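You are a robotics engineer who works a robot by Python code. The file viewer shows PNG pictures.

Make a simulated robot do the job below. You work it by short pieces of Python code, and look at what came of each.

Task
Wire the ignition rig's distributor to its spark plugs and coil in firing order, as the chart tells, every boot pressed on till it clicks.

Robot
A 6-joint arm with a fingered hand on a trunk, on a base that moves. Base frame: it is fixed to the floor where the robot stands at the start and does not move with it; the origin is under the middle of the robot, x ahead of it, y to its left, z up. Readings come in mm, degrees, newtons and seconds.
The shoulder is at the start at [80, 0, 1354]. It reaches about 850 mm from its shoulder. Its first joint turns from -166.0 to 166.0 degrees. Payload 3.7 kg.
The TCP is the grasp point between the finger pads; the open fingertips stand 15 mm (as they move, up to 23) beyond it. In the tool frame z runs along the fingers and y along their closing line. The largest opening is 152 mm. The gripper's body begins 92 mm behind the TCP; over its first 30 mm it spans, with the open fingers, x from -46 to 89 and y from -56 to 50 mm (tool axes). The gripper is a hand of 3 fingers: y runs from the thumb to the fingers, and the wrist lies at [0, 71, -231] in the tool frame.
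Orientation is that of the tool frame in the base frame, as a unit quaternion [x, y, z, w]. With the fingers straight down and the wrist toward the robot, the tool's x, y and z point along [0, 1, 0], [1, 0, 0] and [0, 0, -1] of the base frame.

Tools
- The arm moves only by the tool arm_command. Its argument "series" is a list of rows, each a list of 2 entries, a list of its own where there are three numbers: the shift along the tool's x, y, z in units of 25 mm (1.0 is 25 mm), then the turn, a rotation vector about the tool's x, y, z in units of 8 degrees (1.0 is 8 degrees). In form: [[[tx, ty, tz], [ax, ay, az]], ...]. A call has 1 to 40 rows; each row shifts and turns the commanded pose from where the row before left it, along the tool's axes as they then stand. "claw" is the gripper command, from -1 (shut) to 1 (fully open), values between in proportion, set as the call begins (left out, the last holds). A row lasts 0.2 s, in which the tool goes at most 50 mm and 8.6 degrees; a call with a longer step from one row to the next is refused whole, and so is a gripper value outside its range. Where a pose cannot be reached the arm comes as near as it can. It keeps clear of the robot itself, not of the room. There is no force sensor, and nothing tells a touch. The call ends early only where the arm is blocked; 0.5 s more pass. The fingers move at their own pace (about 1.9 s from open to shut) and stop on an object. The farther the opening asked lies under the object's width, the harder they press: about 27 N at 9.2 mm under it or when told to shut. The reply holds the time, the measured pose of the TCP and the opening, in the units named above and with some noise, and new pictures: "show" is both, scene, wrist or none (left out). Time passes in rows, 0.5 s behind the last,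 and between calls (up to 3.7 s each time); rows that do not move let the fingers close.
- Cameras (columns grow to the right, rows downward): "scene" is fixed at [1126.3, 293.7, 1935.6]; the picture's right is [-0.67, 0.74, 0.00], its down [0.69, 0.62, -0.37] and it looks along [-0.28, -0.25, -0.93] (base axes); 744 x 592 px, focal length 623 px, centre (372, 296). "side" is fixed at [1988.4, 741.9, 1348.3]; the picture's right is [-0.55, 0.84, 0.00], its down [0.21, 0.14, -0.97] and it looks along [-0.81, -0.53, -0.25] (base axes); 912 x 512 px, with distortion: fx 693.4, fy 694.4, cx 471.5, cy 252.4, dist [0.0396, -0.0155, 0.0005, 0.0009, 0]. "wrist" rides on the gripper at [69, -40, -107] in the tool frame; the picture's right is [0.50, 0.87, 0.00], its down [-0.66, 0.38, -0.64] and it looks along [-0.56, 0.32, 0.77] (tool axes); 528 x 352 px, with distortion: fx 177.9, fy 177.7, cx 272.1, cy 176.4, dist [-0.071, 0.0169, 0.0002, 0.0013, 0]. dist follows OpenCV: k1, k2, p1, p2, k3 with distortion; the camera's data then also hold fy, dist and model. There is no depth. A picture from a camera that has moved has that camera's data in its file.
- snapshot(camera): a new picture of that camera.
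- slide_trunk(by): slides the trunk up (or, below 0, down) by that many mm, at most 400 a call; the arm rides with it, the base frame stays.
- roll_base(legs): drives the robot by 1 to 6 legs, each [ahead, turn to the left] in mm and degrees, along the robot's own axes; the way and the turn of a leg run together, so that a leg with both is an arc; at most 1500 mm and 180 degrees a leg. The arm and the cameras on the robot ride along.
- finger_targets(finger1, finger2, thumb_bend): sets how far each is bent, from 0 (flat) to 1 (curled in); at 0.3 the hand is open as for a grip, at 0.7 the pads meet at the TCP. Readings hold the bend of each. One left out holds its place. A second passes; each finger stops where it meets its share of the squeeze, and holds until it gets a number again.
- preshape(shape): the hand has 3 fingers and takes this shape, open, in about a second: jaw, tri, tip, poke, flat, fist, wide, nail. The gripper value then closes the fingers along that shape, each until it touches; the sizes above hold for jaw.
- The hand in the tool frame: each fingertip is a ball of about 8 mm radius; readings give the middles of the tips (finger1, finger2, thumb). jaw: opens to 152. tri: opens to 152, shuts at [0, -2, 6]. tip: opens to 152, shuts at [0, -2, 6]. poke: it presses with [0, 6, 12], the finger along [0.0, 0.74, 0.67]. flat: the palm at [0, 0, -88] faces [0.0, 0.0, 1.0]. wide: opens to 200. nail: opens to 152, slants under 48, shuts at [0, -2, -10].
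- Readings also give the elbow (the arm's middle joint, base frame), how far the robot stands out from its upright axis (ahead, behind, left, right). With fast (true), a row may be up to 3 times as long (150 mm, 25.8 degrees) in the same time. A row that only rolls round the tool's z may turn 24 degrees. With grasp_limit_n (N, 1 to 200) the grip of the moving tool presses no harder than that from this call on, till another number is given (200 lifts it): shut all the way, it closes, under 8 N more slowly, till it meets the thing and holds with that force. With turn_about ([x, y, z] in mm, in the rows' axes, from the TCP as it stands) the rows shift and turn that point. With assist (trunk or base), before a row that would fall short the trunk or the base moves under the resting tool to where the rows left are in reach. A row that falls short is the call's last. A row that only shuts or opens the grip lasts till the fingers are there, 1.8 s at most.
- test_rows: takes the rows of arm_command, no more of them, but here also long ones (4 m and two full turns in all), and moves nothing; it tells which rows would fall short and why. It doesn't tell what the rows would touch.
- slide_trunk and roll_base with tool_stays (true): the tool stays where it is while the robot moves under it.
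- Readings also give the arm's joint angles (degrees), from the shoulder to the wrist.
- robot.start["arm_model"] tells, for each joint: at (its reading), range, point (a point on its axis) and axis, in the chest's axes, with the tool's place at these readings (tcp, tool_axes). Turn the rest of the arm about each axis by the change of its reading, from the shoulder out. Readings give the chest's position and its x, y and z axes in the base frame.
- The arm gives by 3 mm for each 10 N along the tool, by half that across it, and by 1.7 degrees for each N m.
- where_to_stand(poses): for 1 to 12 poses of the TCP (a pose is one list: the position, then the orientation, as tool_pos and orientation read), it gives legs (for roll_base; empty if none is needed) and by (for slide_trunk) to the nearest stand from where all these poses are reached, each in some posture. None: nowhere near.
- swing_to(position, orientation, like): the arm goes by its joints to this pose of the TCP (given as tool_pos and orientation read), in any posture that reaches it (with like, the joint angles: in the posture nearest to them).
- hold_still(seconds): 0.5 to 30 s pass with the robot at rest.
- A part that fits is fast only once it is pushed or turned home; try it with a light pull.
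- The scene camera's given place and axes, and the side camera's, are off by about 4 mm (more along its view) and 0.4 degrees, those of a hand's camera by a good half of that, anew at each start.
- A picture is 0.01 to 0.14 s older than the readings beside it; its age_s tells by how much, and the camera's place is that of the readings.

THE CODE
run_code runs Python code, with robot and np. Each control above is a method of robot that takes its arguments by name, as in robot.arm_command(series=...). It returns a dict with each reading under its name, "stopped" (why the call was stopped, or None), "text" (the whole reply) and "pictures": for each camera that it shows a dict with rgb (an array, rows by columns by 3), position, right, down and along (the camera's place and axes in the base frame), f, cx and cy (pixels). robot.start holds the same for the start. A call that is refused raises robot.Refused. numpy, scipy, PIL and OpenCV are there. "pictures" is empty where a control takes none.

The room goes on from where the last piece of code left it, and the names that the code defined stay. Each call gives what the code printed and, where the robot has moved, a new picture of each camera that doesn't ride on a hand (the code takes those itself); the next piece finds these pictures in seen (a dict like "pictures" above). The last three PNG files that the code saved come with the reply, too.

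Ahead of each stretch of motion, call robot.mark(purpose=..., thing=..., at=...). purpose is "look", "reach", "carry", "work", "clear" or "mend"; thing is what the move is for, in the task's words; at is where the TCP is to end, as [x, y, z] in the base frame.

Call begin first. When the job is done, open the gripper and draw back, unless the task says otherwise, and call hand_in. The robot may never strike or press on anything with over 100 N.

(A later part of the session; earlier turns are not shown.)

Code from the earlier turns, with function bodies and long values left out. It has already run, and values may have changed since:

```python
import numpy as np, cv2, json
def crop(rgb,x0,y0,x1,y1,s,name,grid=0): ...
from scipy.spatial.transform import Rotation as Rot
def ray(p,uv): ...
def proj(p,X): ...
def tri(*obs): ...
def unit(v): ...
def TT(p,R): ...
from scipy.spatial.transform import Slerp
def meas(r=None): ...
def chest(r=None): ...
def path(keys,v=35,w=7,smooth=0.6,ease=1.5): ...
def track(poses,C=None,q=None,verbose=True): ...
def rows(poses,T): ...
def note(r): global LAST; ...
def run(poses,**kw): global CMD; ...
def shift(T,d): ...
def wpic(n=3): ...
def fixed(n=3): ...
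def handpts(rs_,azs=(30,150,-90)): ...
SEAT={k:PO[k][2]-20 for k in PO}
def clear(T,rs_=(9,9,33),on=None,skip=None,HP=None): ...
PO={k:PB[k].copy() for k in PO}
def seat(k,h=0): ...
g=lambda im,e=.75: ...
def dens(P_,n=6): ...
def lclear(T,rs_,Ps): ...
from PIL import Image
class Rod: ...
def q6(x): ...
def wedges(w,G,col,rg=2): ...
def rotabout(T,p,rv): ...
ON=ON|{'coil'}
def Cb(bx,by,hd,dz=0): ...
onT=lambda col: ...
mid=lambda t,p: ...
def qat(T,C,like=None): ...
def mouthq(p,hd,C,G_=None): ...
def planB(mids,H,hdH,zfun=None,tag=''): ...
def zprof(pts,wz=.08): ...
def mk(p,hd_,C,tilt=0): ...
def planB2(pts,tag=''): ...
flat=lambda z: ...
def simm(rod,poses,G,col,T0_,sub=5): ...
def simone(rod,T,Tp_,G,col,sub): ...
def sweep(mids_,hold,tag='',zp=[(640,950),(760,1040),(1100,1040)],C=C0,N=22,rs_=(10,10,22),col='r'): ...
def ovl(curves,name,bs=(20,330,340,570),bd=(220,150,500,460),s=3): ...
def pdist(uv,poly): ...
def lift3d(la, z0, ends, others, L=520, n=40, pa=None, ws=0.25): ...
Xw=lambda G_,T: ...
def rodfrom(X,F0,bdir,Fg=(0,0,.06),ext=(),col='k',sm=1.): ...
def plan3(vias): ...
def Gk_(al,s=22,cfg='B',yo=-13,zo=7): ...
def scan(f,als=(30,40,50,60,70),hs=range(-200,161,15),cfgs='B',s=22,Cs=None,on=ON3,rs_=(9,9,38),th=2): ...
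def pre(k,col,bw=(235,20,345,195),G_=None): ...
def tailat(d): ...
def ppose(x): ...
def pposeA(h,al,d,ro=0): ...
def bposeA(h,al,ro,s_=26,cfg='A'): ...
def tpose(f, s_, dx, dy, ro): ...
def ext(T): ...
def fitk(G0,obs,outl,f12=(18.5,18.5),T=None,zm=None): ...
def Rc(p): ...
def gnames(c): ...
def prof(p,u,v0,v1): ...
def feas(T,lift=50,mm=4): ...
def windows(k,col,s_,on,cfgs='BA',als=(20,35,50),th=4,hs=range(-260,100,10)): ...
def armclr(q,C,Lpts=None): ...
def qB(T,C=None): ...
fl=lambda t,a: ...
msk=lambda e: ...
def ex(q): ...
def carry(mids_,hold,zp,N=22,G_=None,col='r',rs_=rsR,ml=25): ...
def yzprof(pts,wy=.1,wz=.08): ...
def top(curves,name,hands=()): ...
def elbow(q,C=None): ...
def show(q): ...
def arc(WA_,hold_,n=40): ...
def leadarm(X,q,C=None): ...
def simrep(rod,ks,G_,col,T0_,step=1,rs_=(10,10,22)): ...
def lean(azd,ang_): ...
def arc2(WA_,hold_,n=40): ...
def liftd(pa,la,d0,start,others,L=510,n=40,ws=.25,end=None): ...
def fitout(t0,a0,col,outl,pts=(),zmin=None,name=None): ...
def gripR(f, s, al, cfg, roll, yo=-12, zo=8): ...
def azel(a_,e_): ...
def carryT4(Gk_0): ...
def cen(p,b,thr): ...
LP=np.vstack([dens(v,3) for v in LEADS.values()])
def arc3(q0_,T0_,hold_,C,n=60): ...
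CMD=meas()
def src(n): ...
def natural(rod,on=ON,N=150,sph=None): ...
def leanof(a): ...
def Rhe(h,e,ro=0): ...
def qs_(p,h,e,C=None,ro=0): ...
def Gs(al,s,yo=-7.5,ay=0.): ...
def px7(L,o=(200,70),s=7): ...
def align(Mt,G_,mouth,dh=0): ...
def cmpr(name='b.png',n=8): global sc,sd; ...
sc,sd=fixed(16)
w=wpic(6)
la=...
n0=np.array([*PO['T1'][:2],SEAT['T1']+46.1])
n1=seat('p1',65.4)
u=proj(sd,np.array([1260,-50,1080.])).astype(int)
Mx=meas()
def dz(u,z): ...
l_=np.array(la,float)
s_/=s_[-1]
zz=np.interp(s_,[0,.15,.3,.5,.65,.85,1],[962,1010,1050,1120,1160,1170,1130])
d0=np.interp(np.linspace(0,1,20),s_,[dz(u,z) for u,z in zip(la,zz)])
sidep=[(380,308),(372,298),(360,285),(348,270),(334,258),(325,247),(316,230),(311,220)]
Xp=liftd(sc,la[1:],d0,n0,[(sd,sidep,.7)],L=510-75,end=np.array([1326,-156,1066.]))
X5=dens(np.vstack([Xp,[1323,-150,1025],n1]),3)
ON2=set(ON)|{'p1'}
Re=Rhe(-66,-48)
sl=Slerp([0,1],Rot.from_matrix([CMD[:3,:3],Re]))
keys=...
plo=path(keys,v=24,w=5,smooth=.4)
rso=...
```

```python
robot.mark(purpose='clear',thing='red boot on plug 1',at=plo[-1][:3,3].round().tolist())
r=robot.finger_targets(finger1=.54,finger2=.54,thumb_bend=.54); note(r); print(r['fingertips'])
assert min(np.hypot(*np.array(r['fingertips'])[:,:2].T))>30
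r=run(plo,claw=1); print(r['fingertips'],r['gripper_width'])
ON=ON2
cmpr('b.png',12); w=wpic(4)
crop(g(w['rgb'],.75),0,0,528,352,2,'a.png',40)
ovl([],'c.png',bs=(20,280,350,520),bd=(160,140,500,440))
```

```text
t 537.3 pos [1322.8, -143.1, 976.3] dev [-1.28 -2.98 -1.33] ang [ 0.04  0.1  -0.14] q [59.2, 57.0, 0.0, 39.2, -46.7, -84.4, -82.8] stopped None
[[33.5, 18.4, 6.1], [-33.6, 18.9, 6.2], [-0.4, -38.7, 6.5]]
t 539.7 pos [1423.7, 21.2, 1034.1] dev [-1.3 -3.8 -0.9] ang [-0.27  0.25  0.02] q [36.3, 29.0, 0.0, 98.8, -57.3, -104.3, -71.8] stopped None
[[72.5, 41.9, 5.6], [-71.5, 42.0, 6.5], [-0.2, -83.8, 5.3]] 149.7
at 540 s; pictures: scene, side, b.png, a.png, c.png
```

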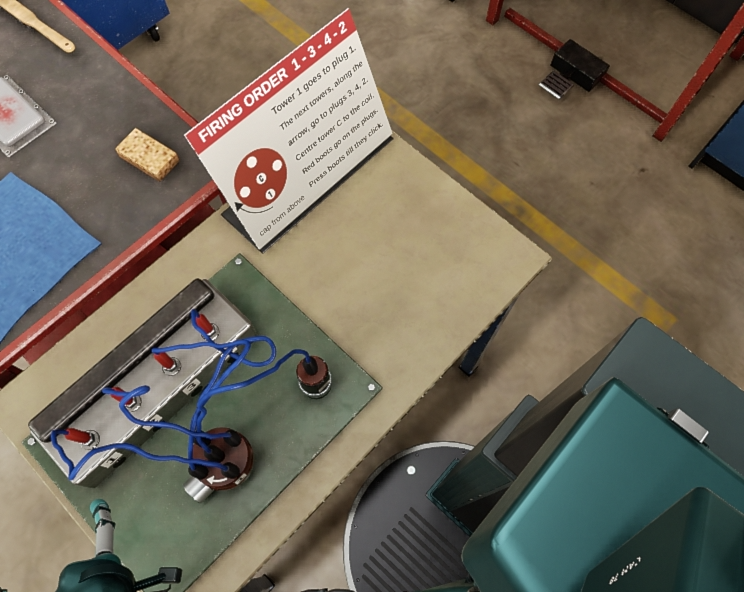

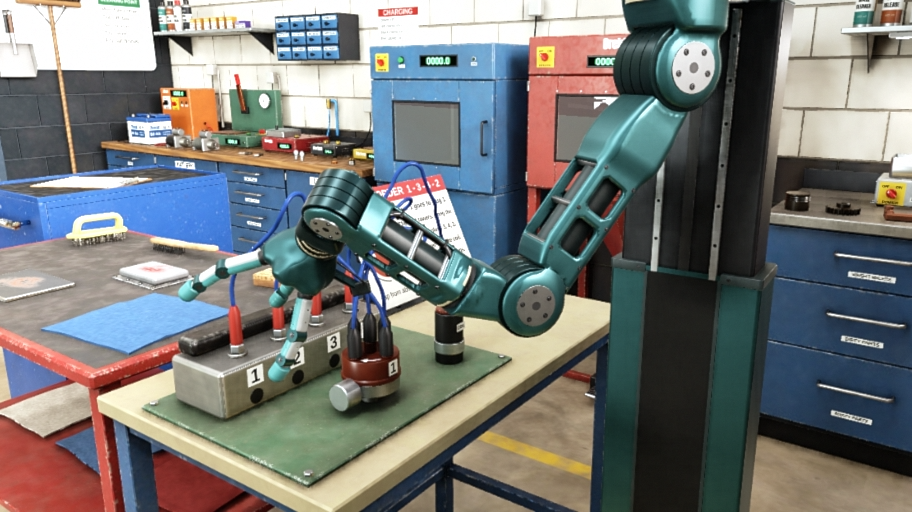

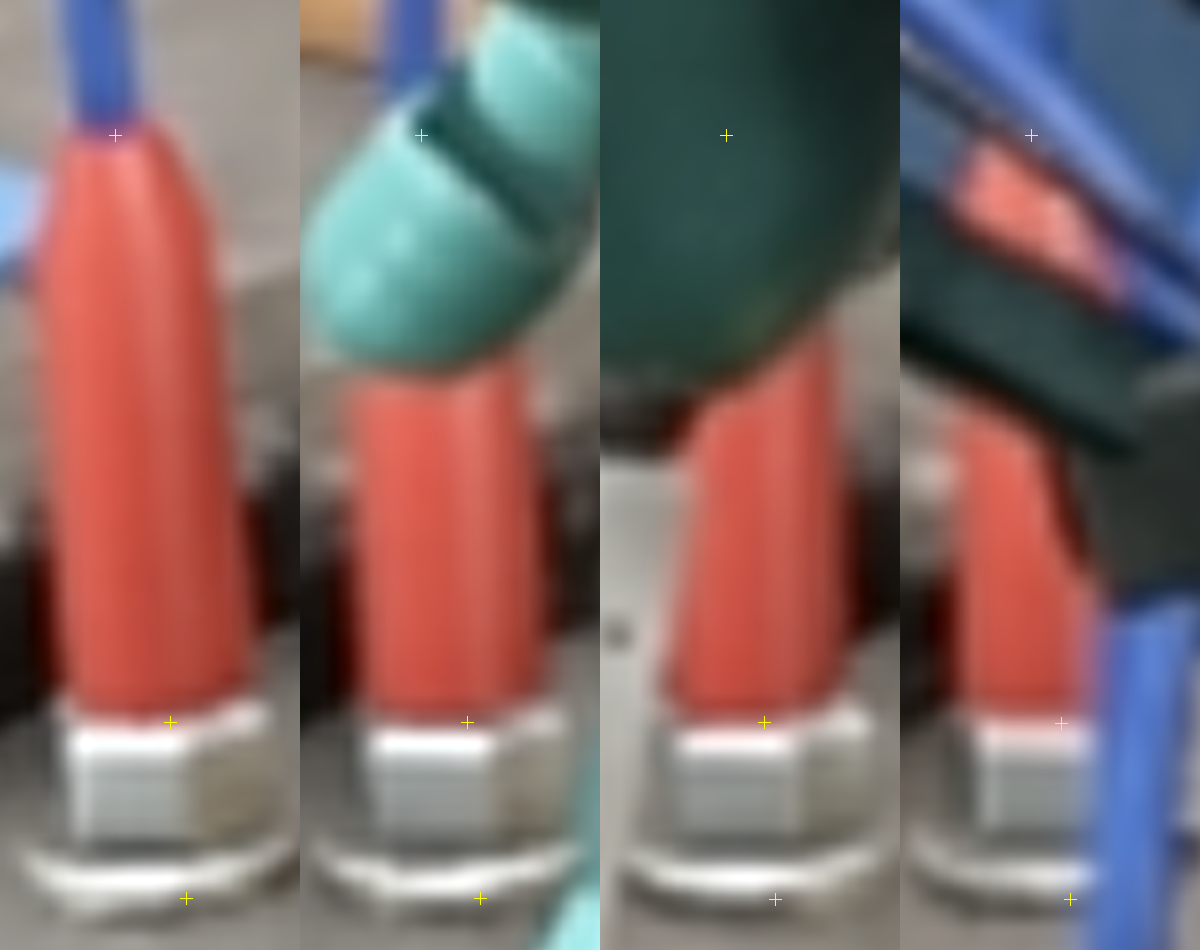

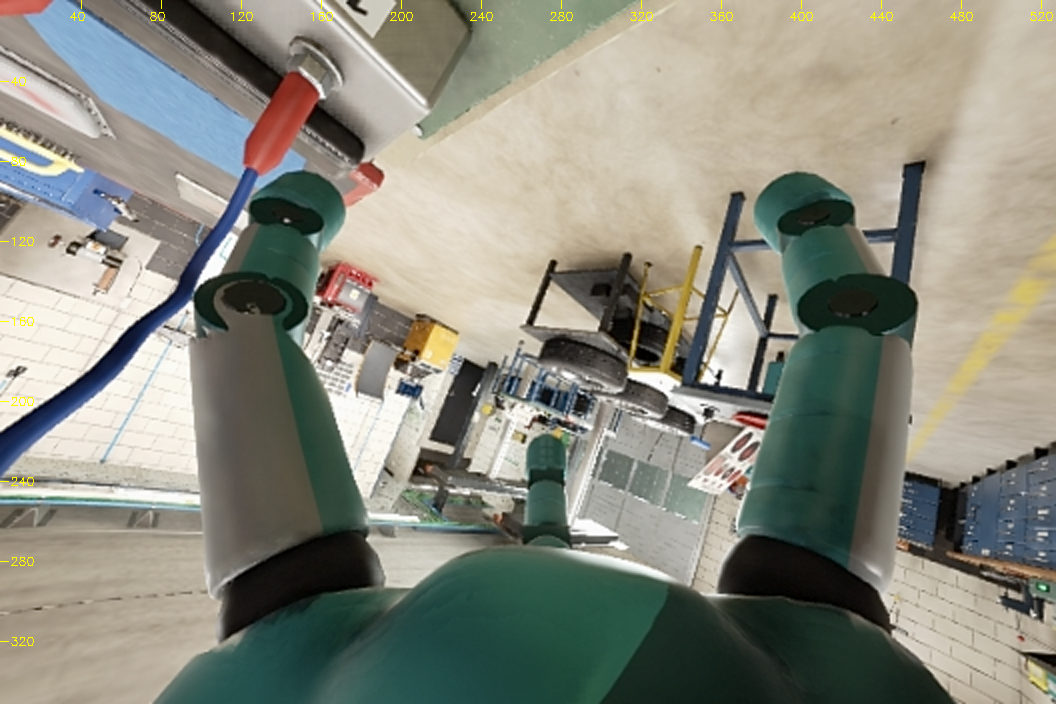

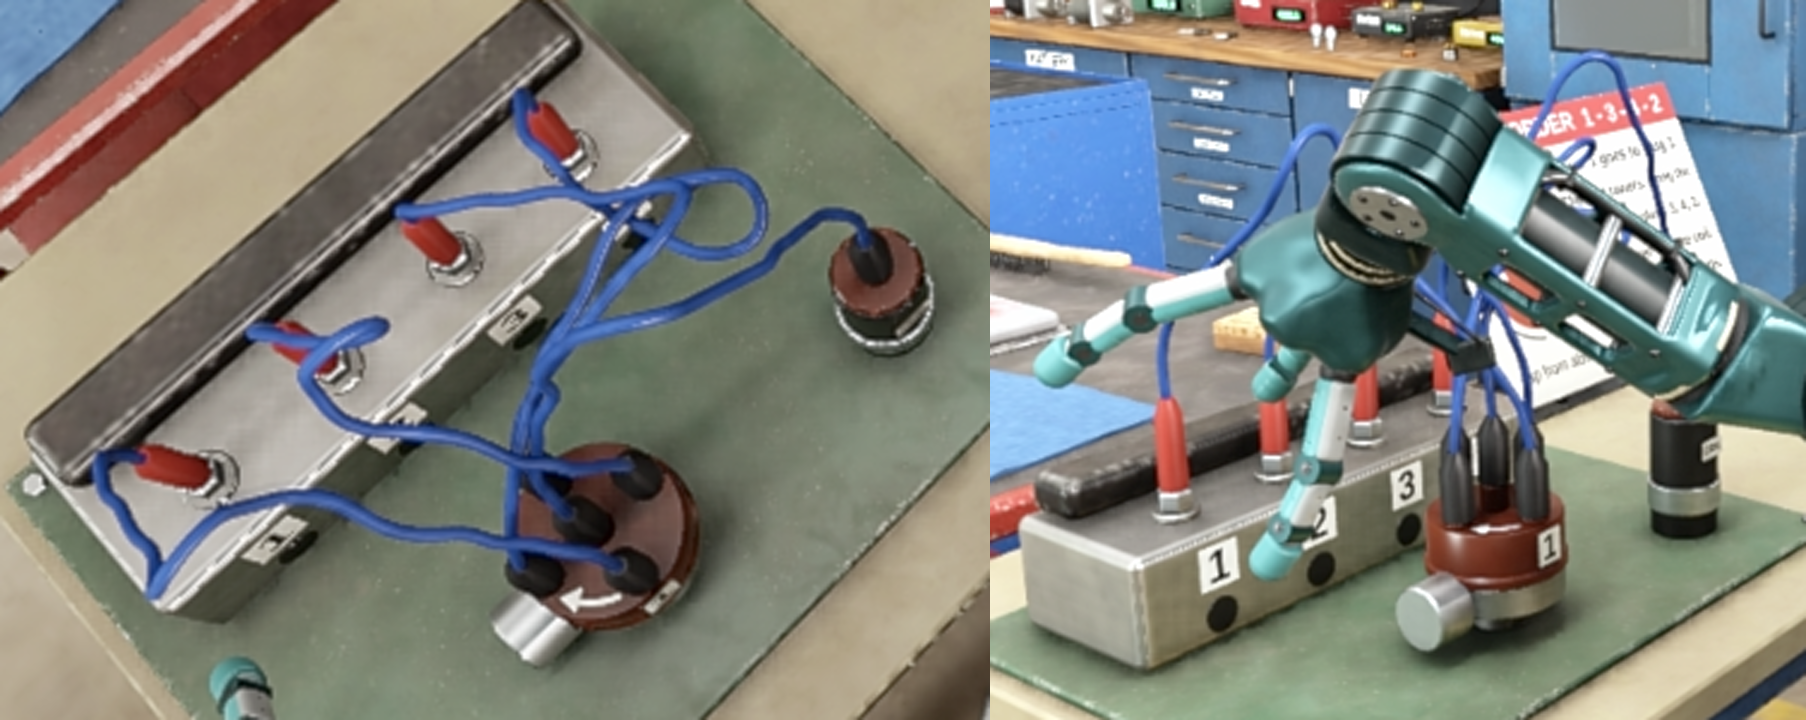

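```python
sc,sd=fixed(12)
ims=[]
for k in ('T2','C','T1','T4','coil'):
    c=proj(sd,seat(k,15)); sc_=np.linalg.norm(proj(sd,seat(k,46))-proj(sd,seat(k,0)))/46
    s=7/sc_; A=np.array([[s,0,150-s*c[0]],[0,s,330-s*c[1]]]); im=cv2.warpAffine(np.ascontiguousarray(g(sd['rgb'],.6)),A,(300,620),flags=cv2.INTER_CUBIC)
    for h in (0,46.1):
        q_=A@np.r_[proj(sd,seat(k,h)),1]; cv2.drawMarker(im,tuple(q_.astype(int).tolist()),(255,255,0),0,13,1)
    cv2.putText(im,k,(5,20),0,.7,(255,255,0),2); ims.append(im)
Image.fromarray(np.hstack(ims)).save('a.png')
crop(g(sc['rgb'],.8),180,0,400,255,4,'b.png')
crop(g(sc['rgb'],.7),170,320,350,510,5,'c.png')
Xt,e=tri((sc,(72,477)),(sd,(298,193))); print(Xt,e)
Xn=dens(np.array([n1,tri((sc,(53,435)),(sd,(232,280)))[0],Xt,tri((sc,(160,455)),(sd,(350,272)))[0],n0]),6); print(Xn[::6],lclear(meas(),(84,)*3,Xn),clear(meas(),(84,)*3))
```

```text
[1306.98   -5.33 1184.64] [np.float64(5.343218858921127), np.float64(5.343218858921434)]
[[1321.29 -145.51  992.4 ]
 [1328.2  -134.98 1038.65]
 [1306.98   -5.33 1184.64]
 [1235.82   12.31 1054.27]] 71.5 (119.7, 'T2', 'th')
at 540 s; pictures: a.png, b.png, c.png
```

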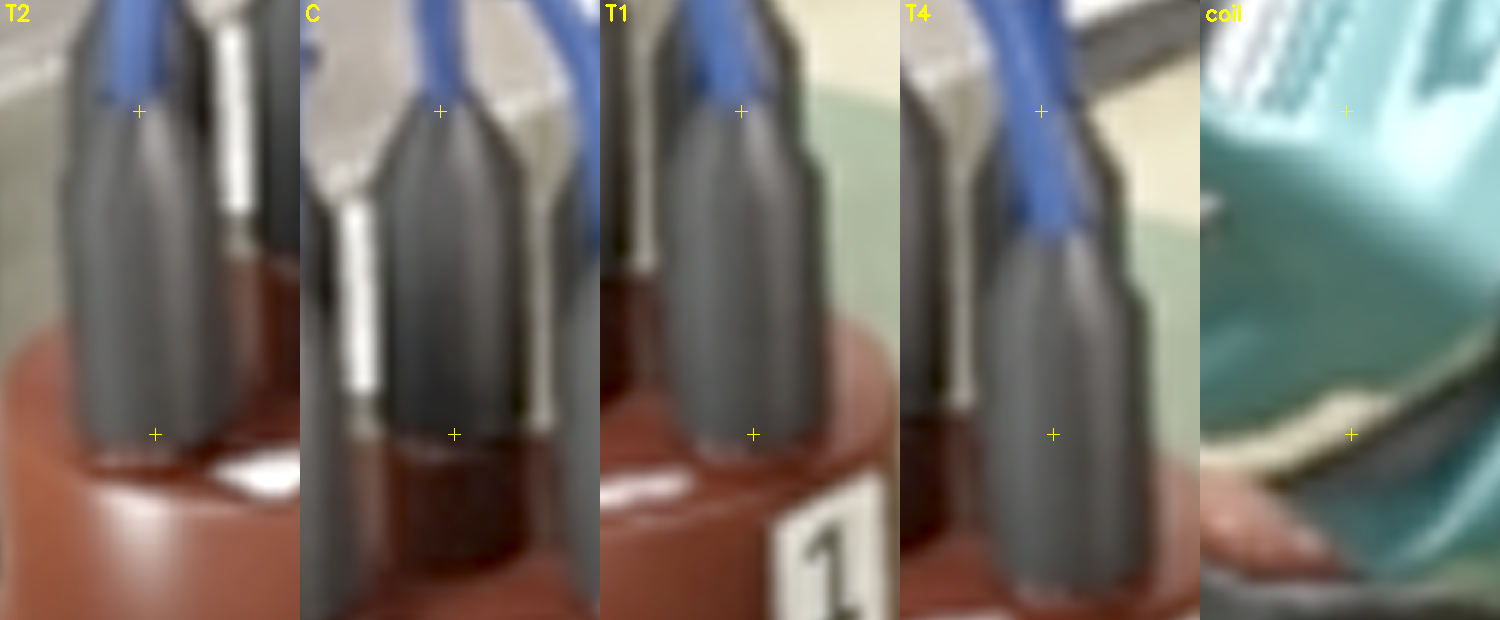

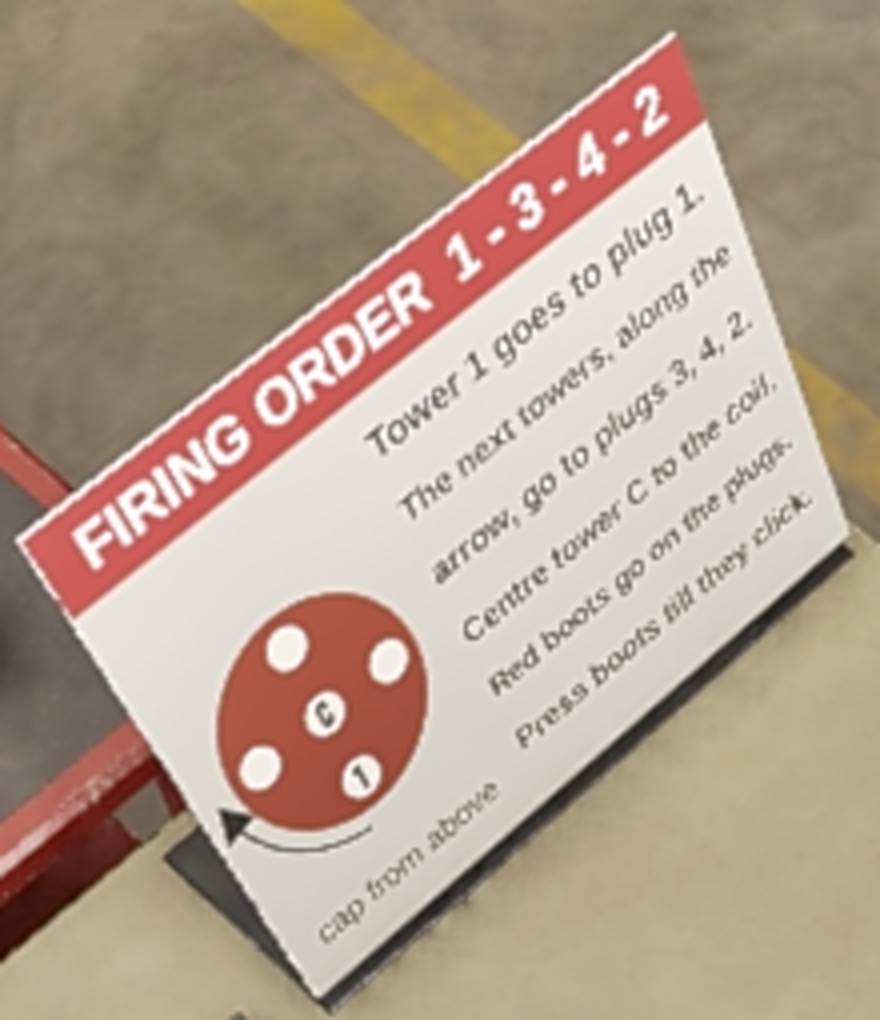

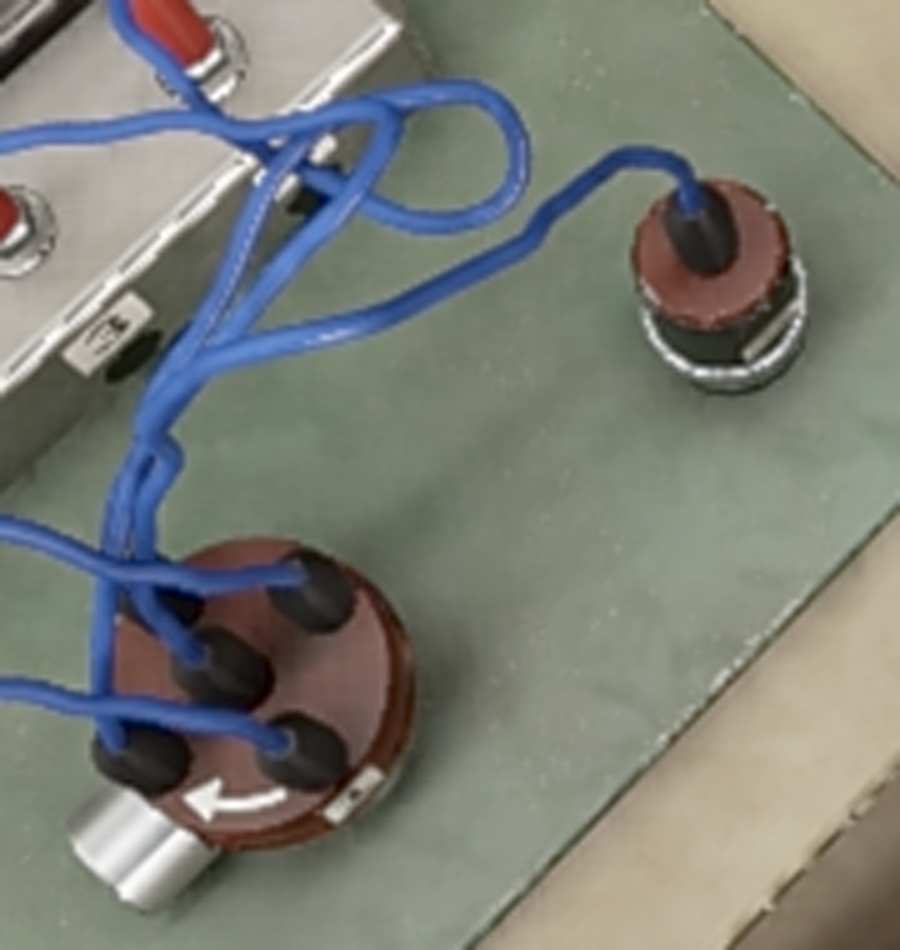

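Request:
hand_in()

```text
Handed in.
```

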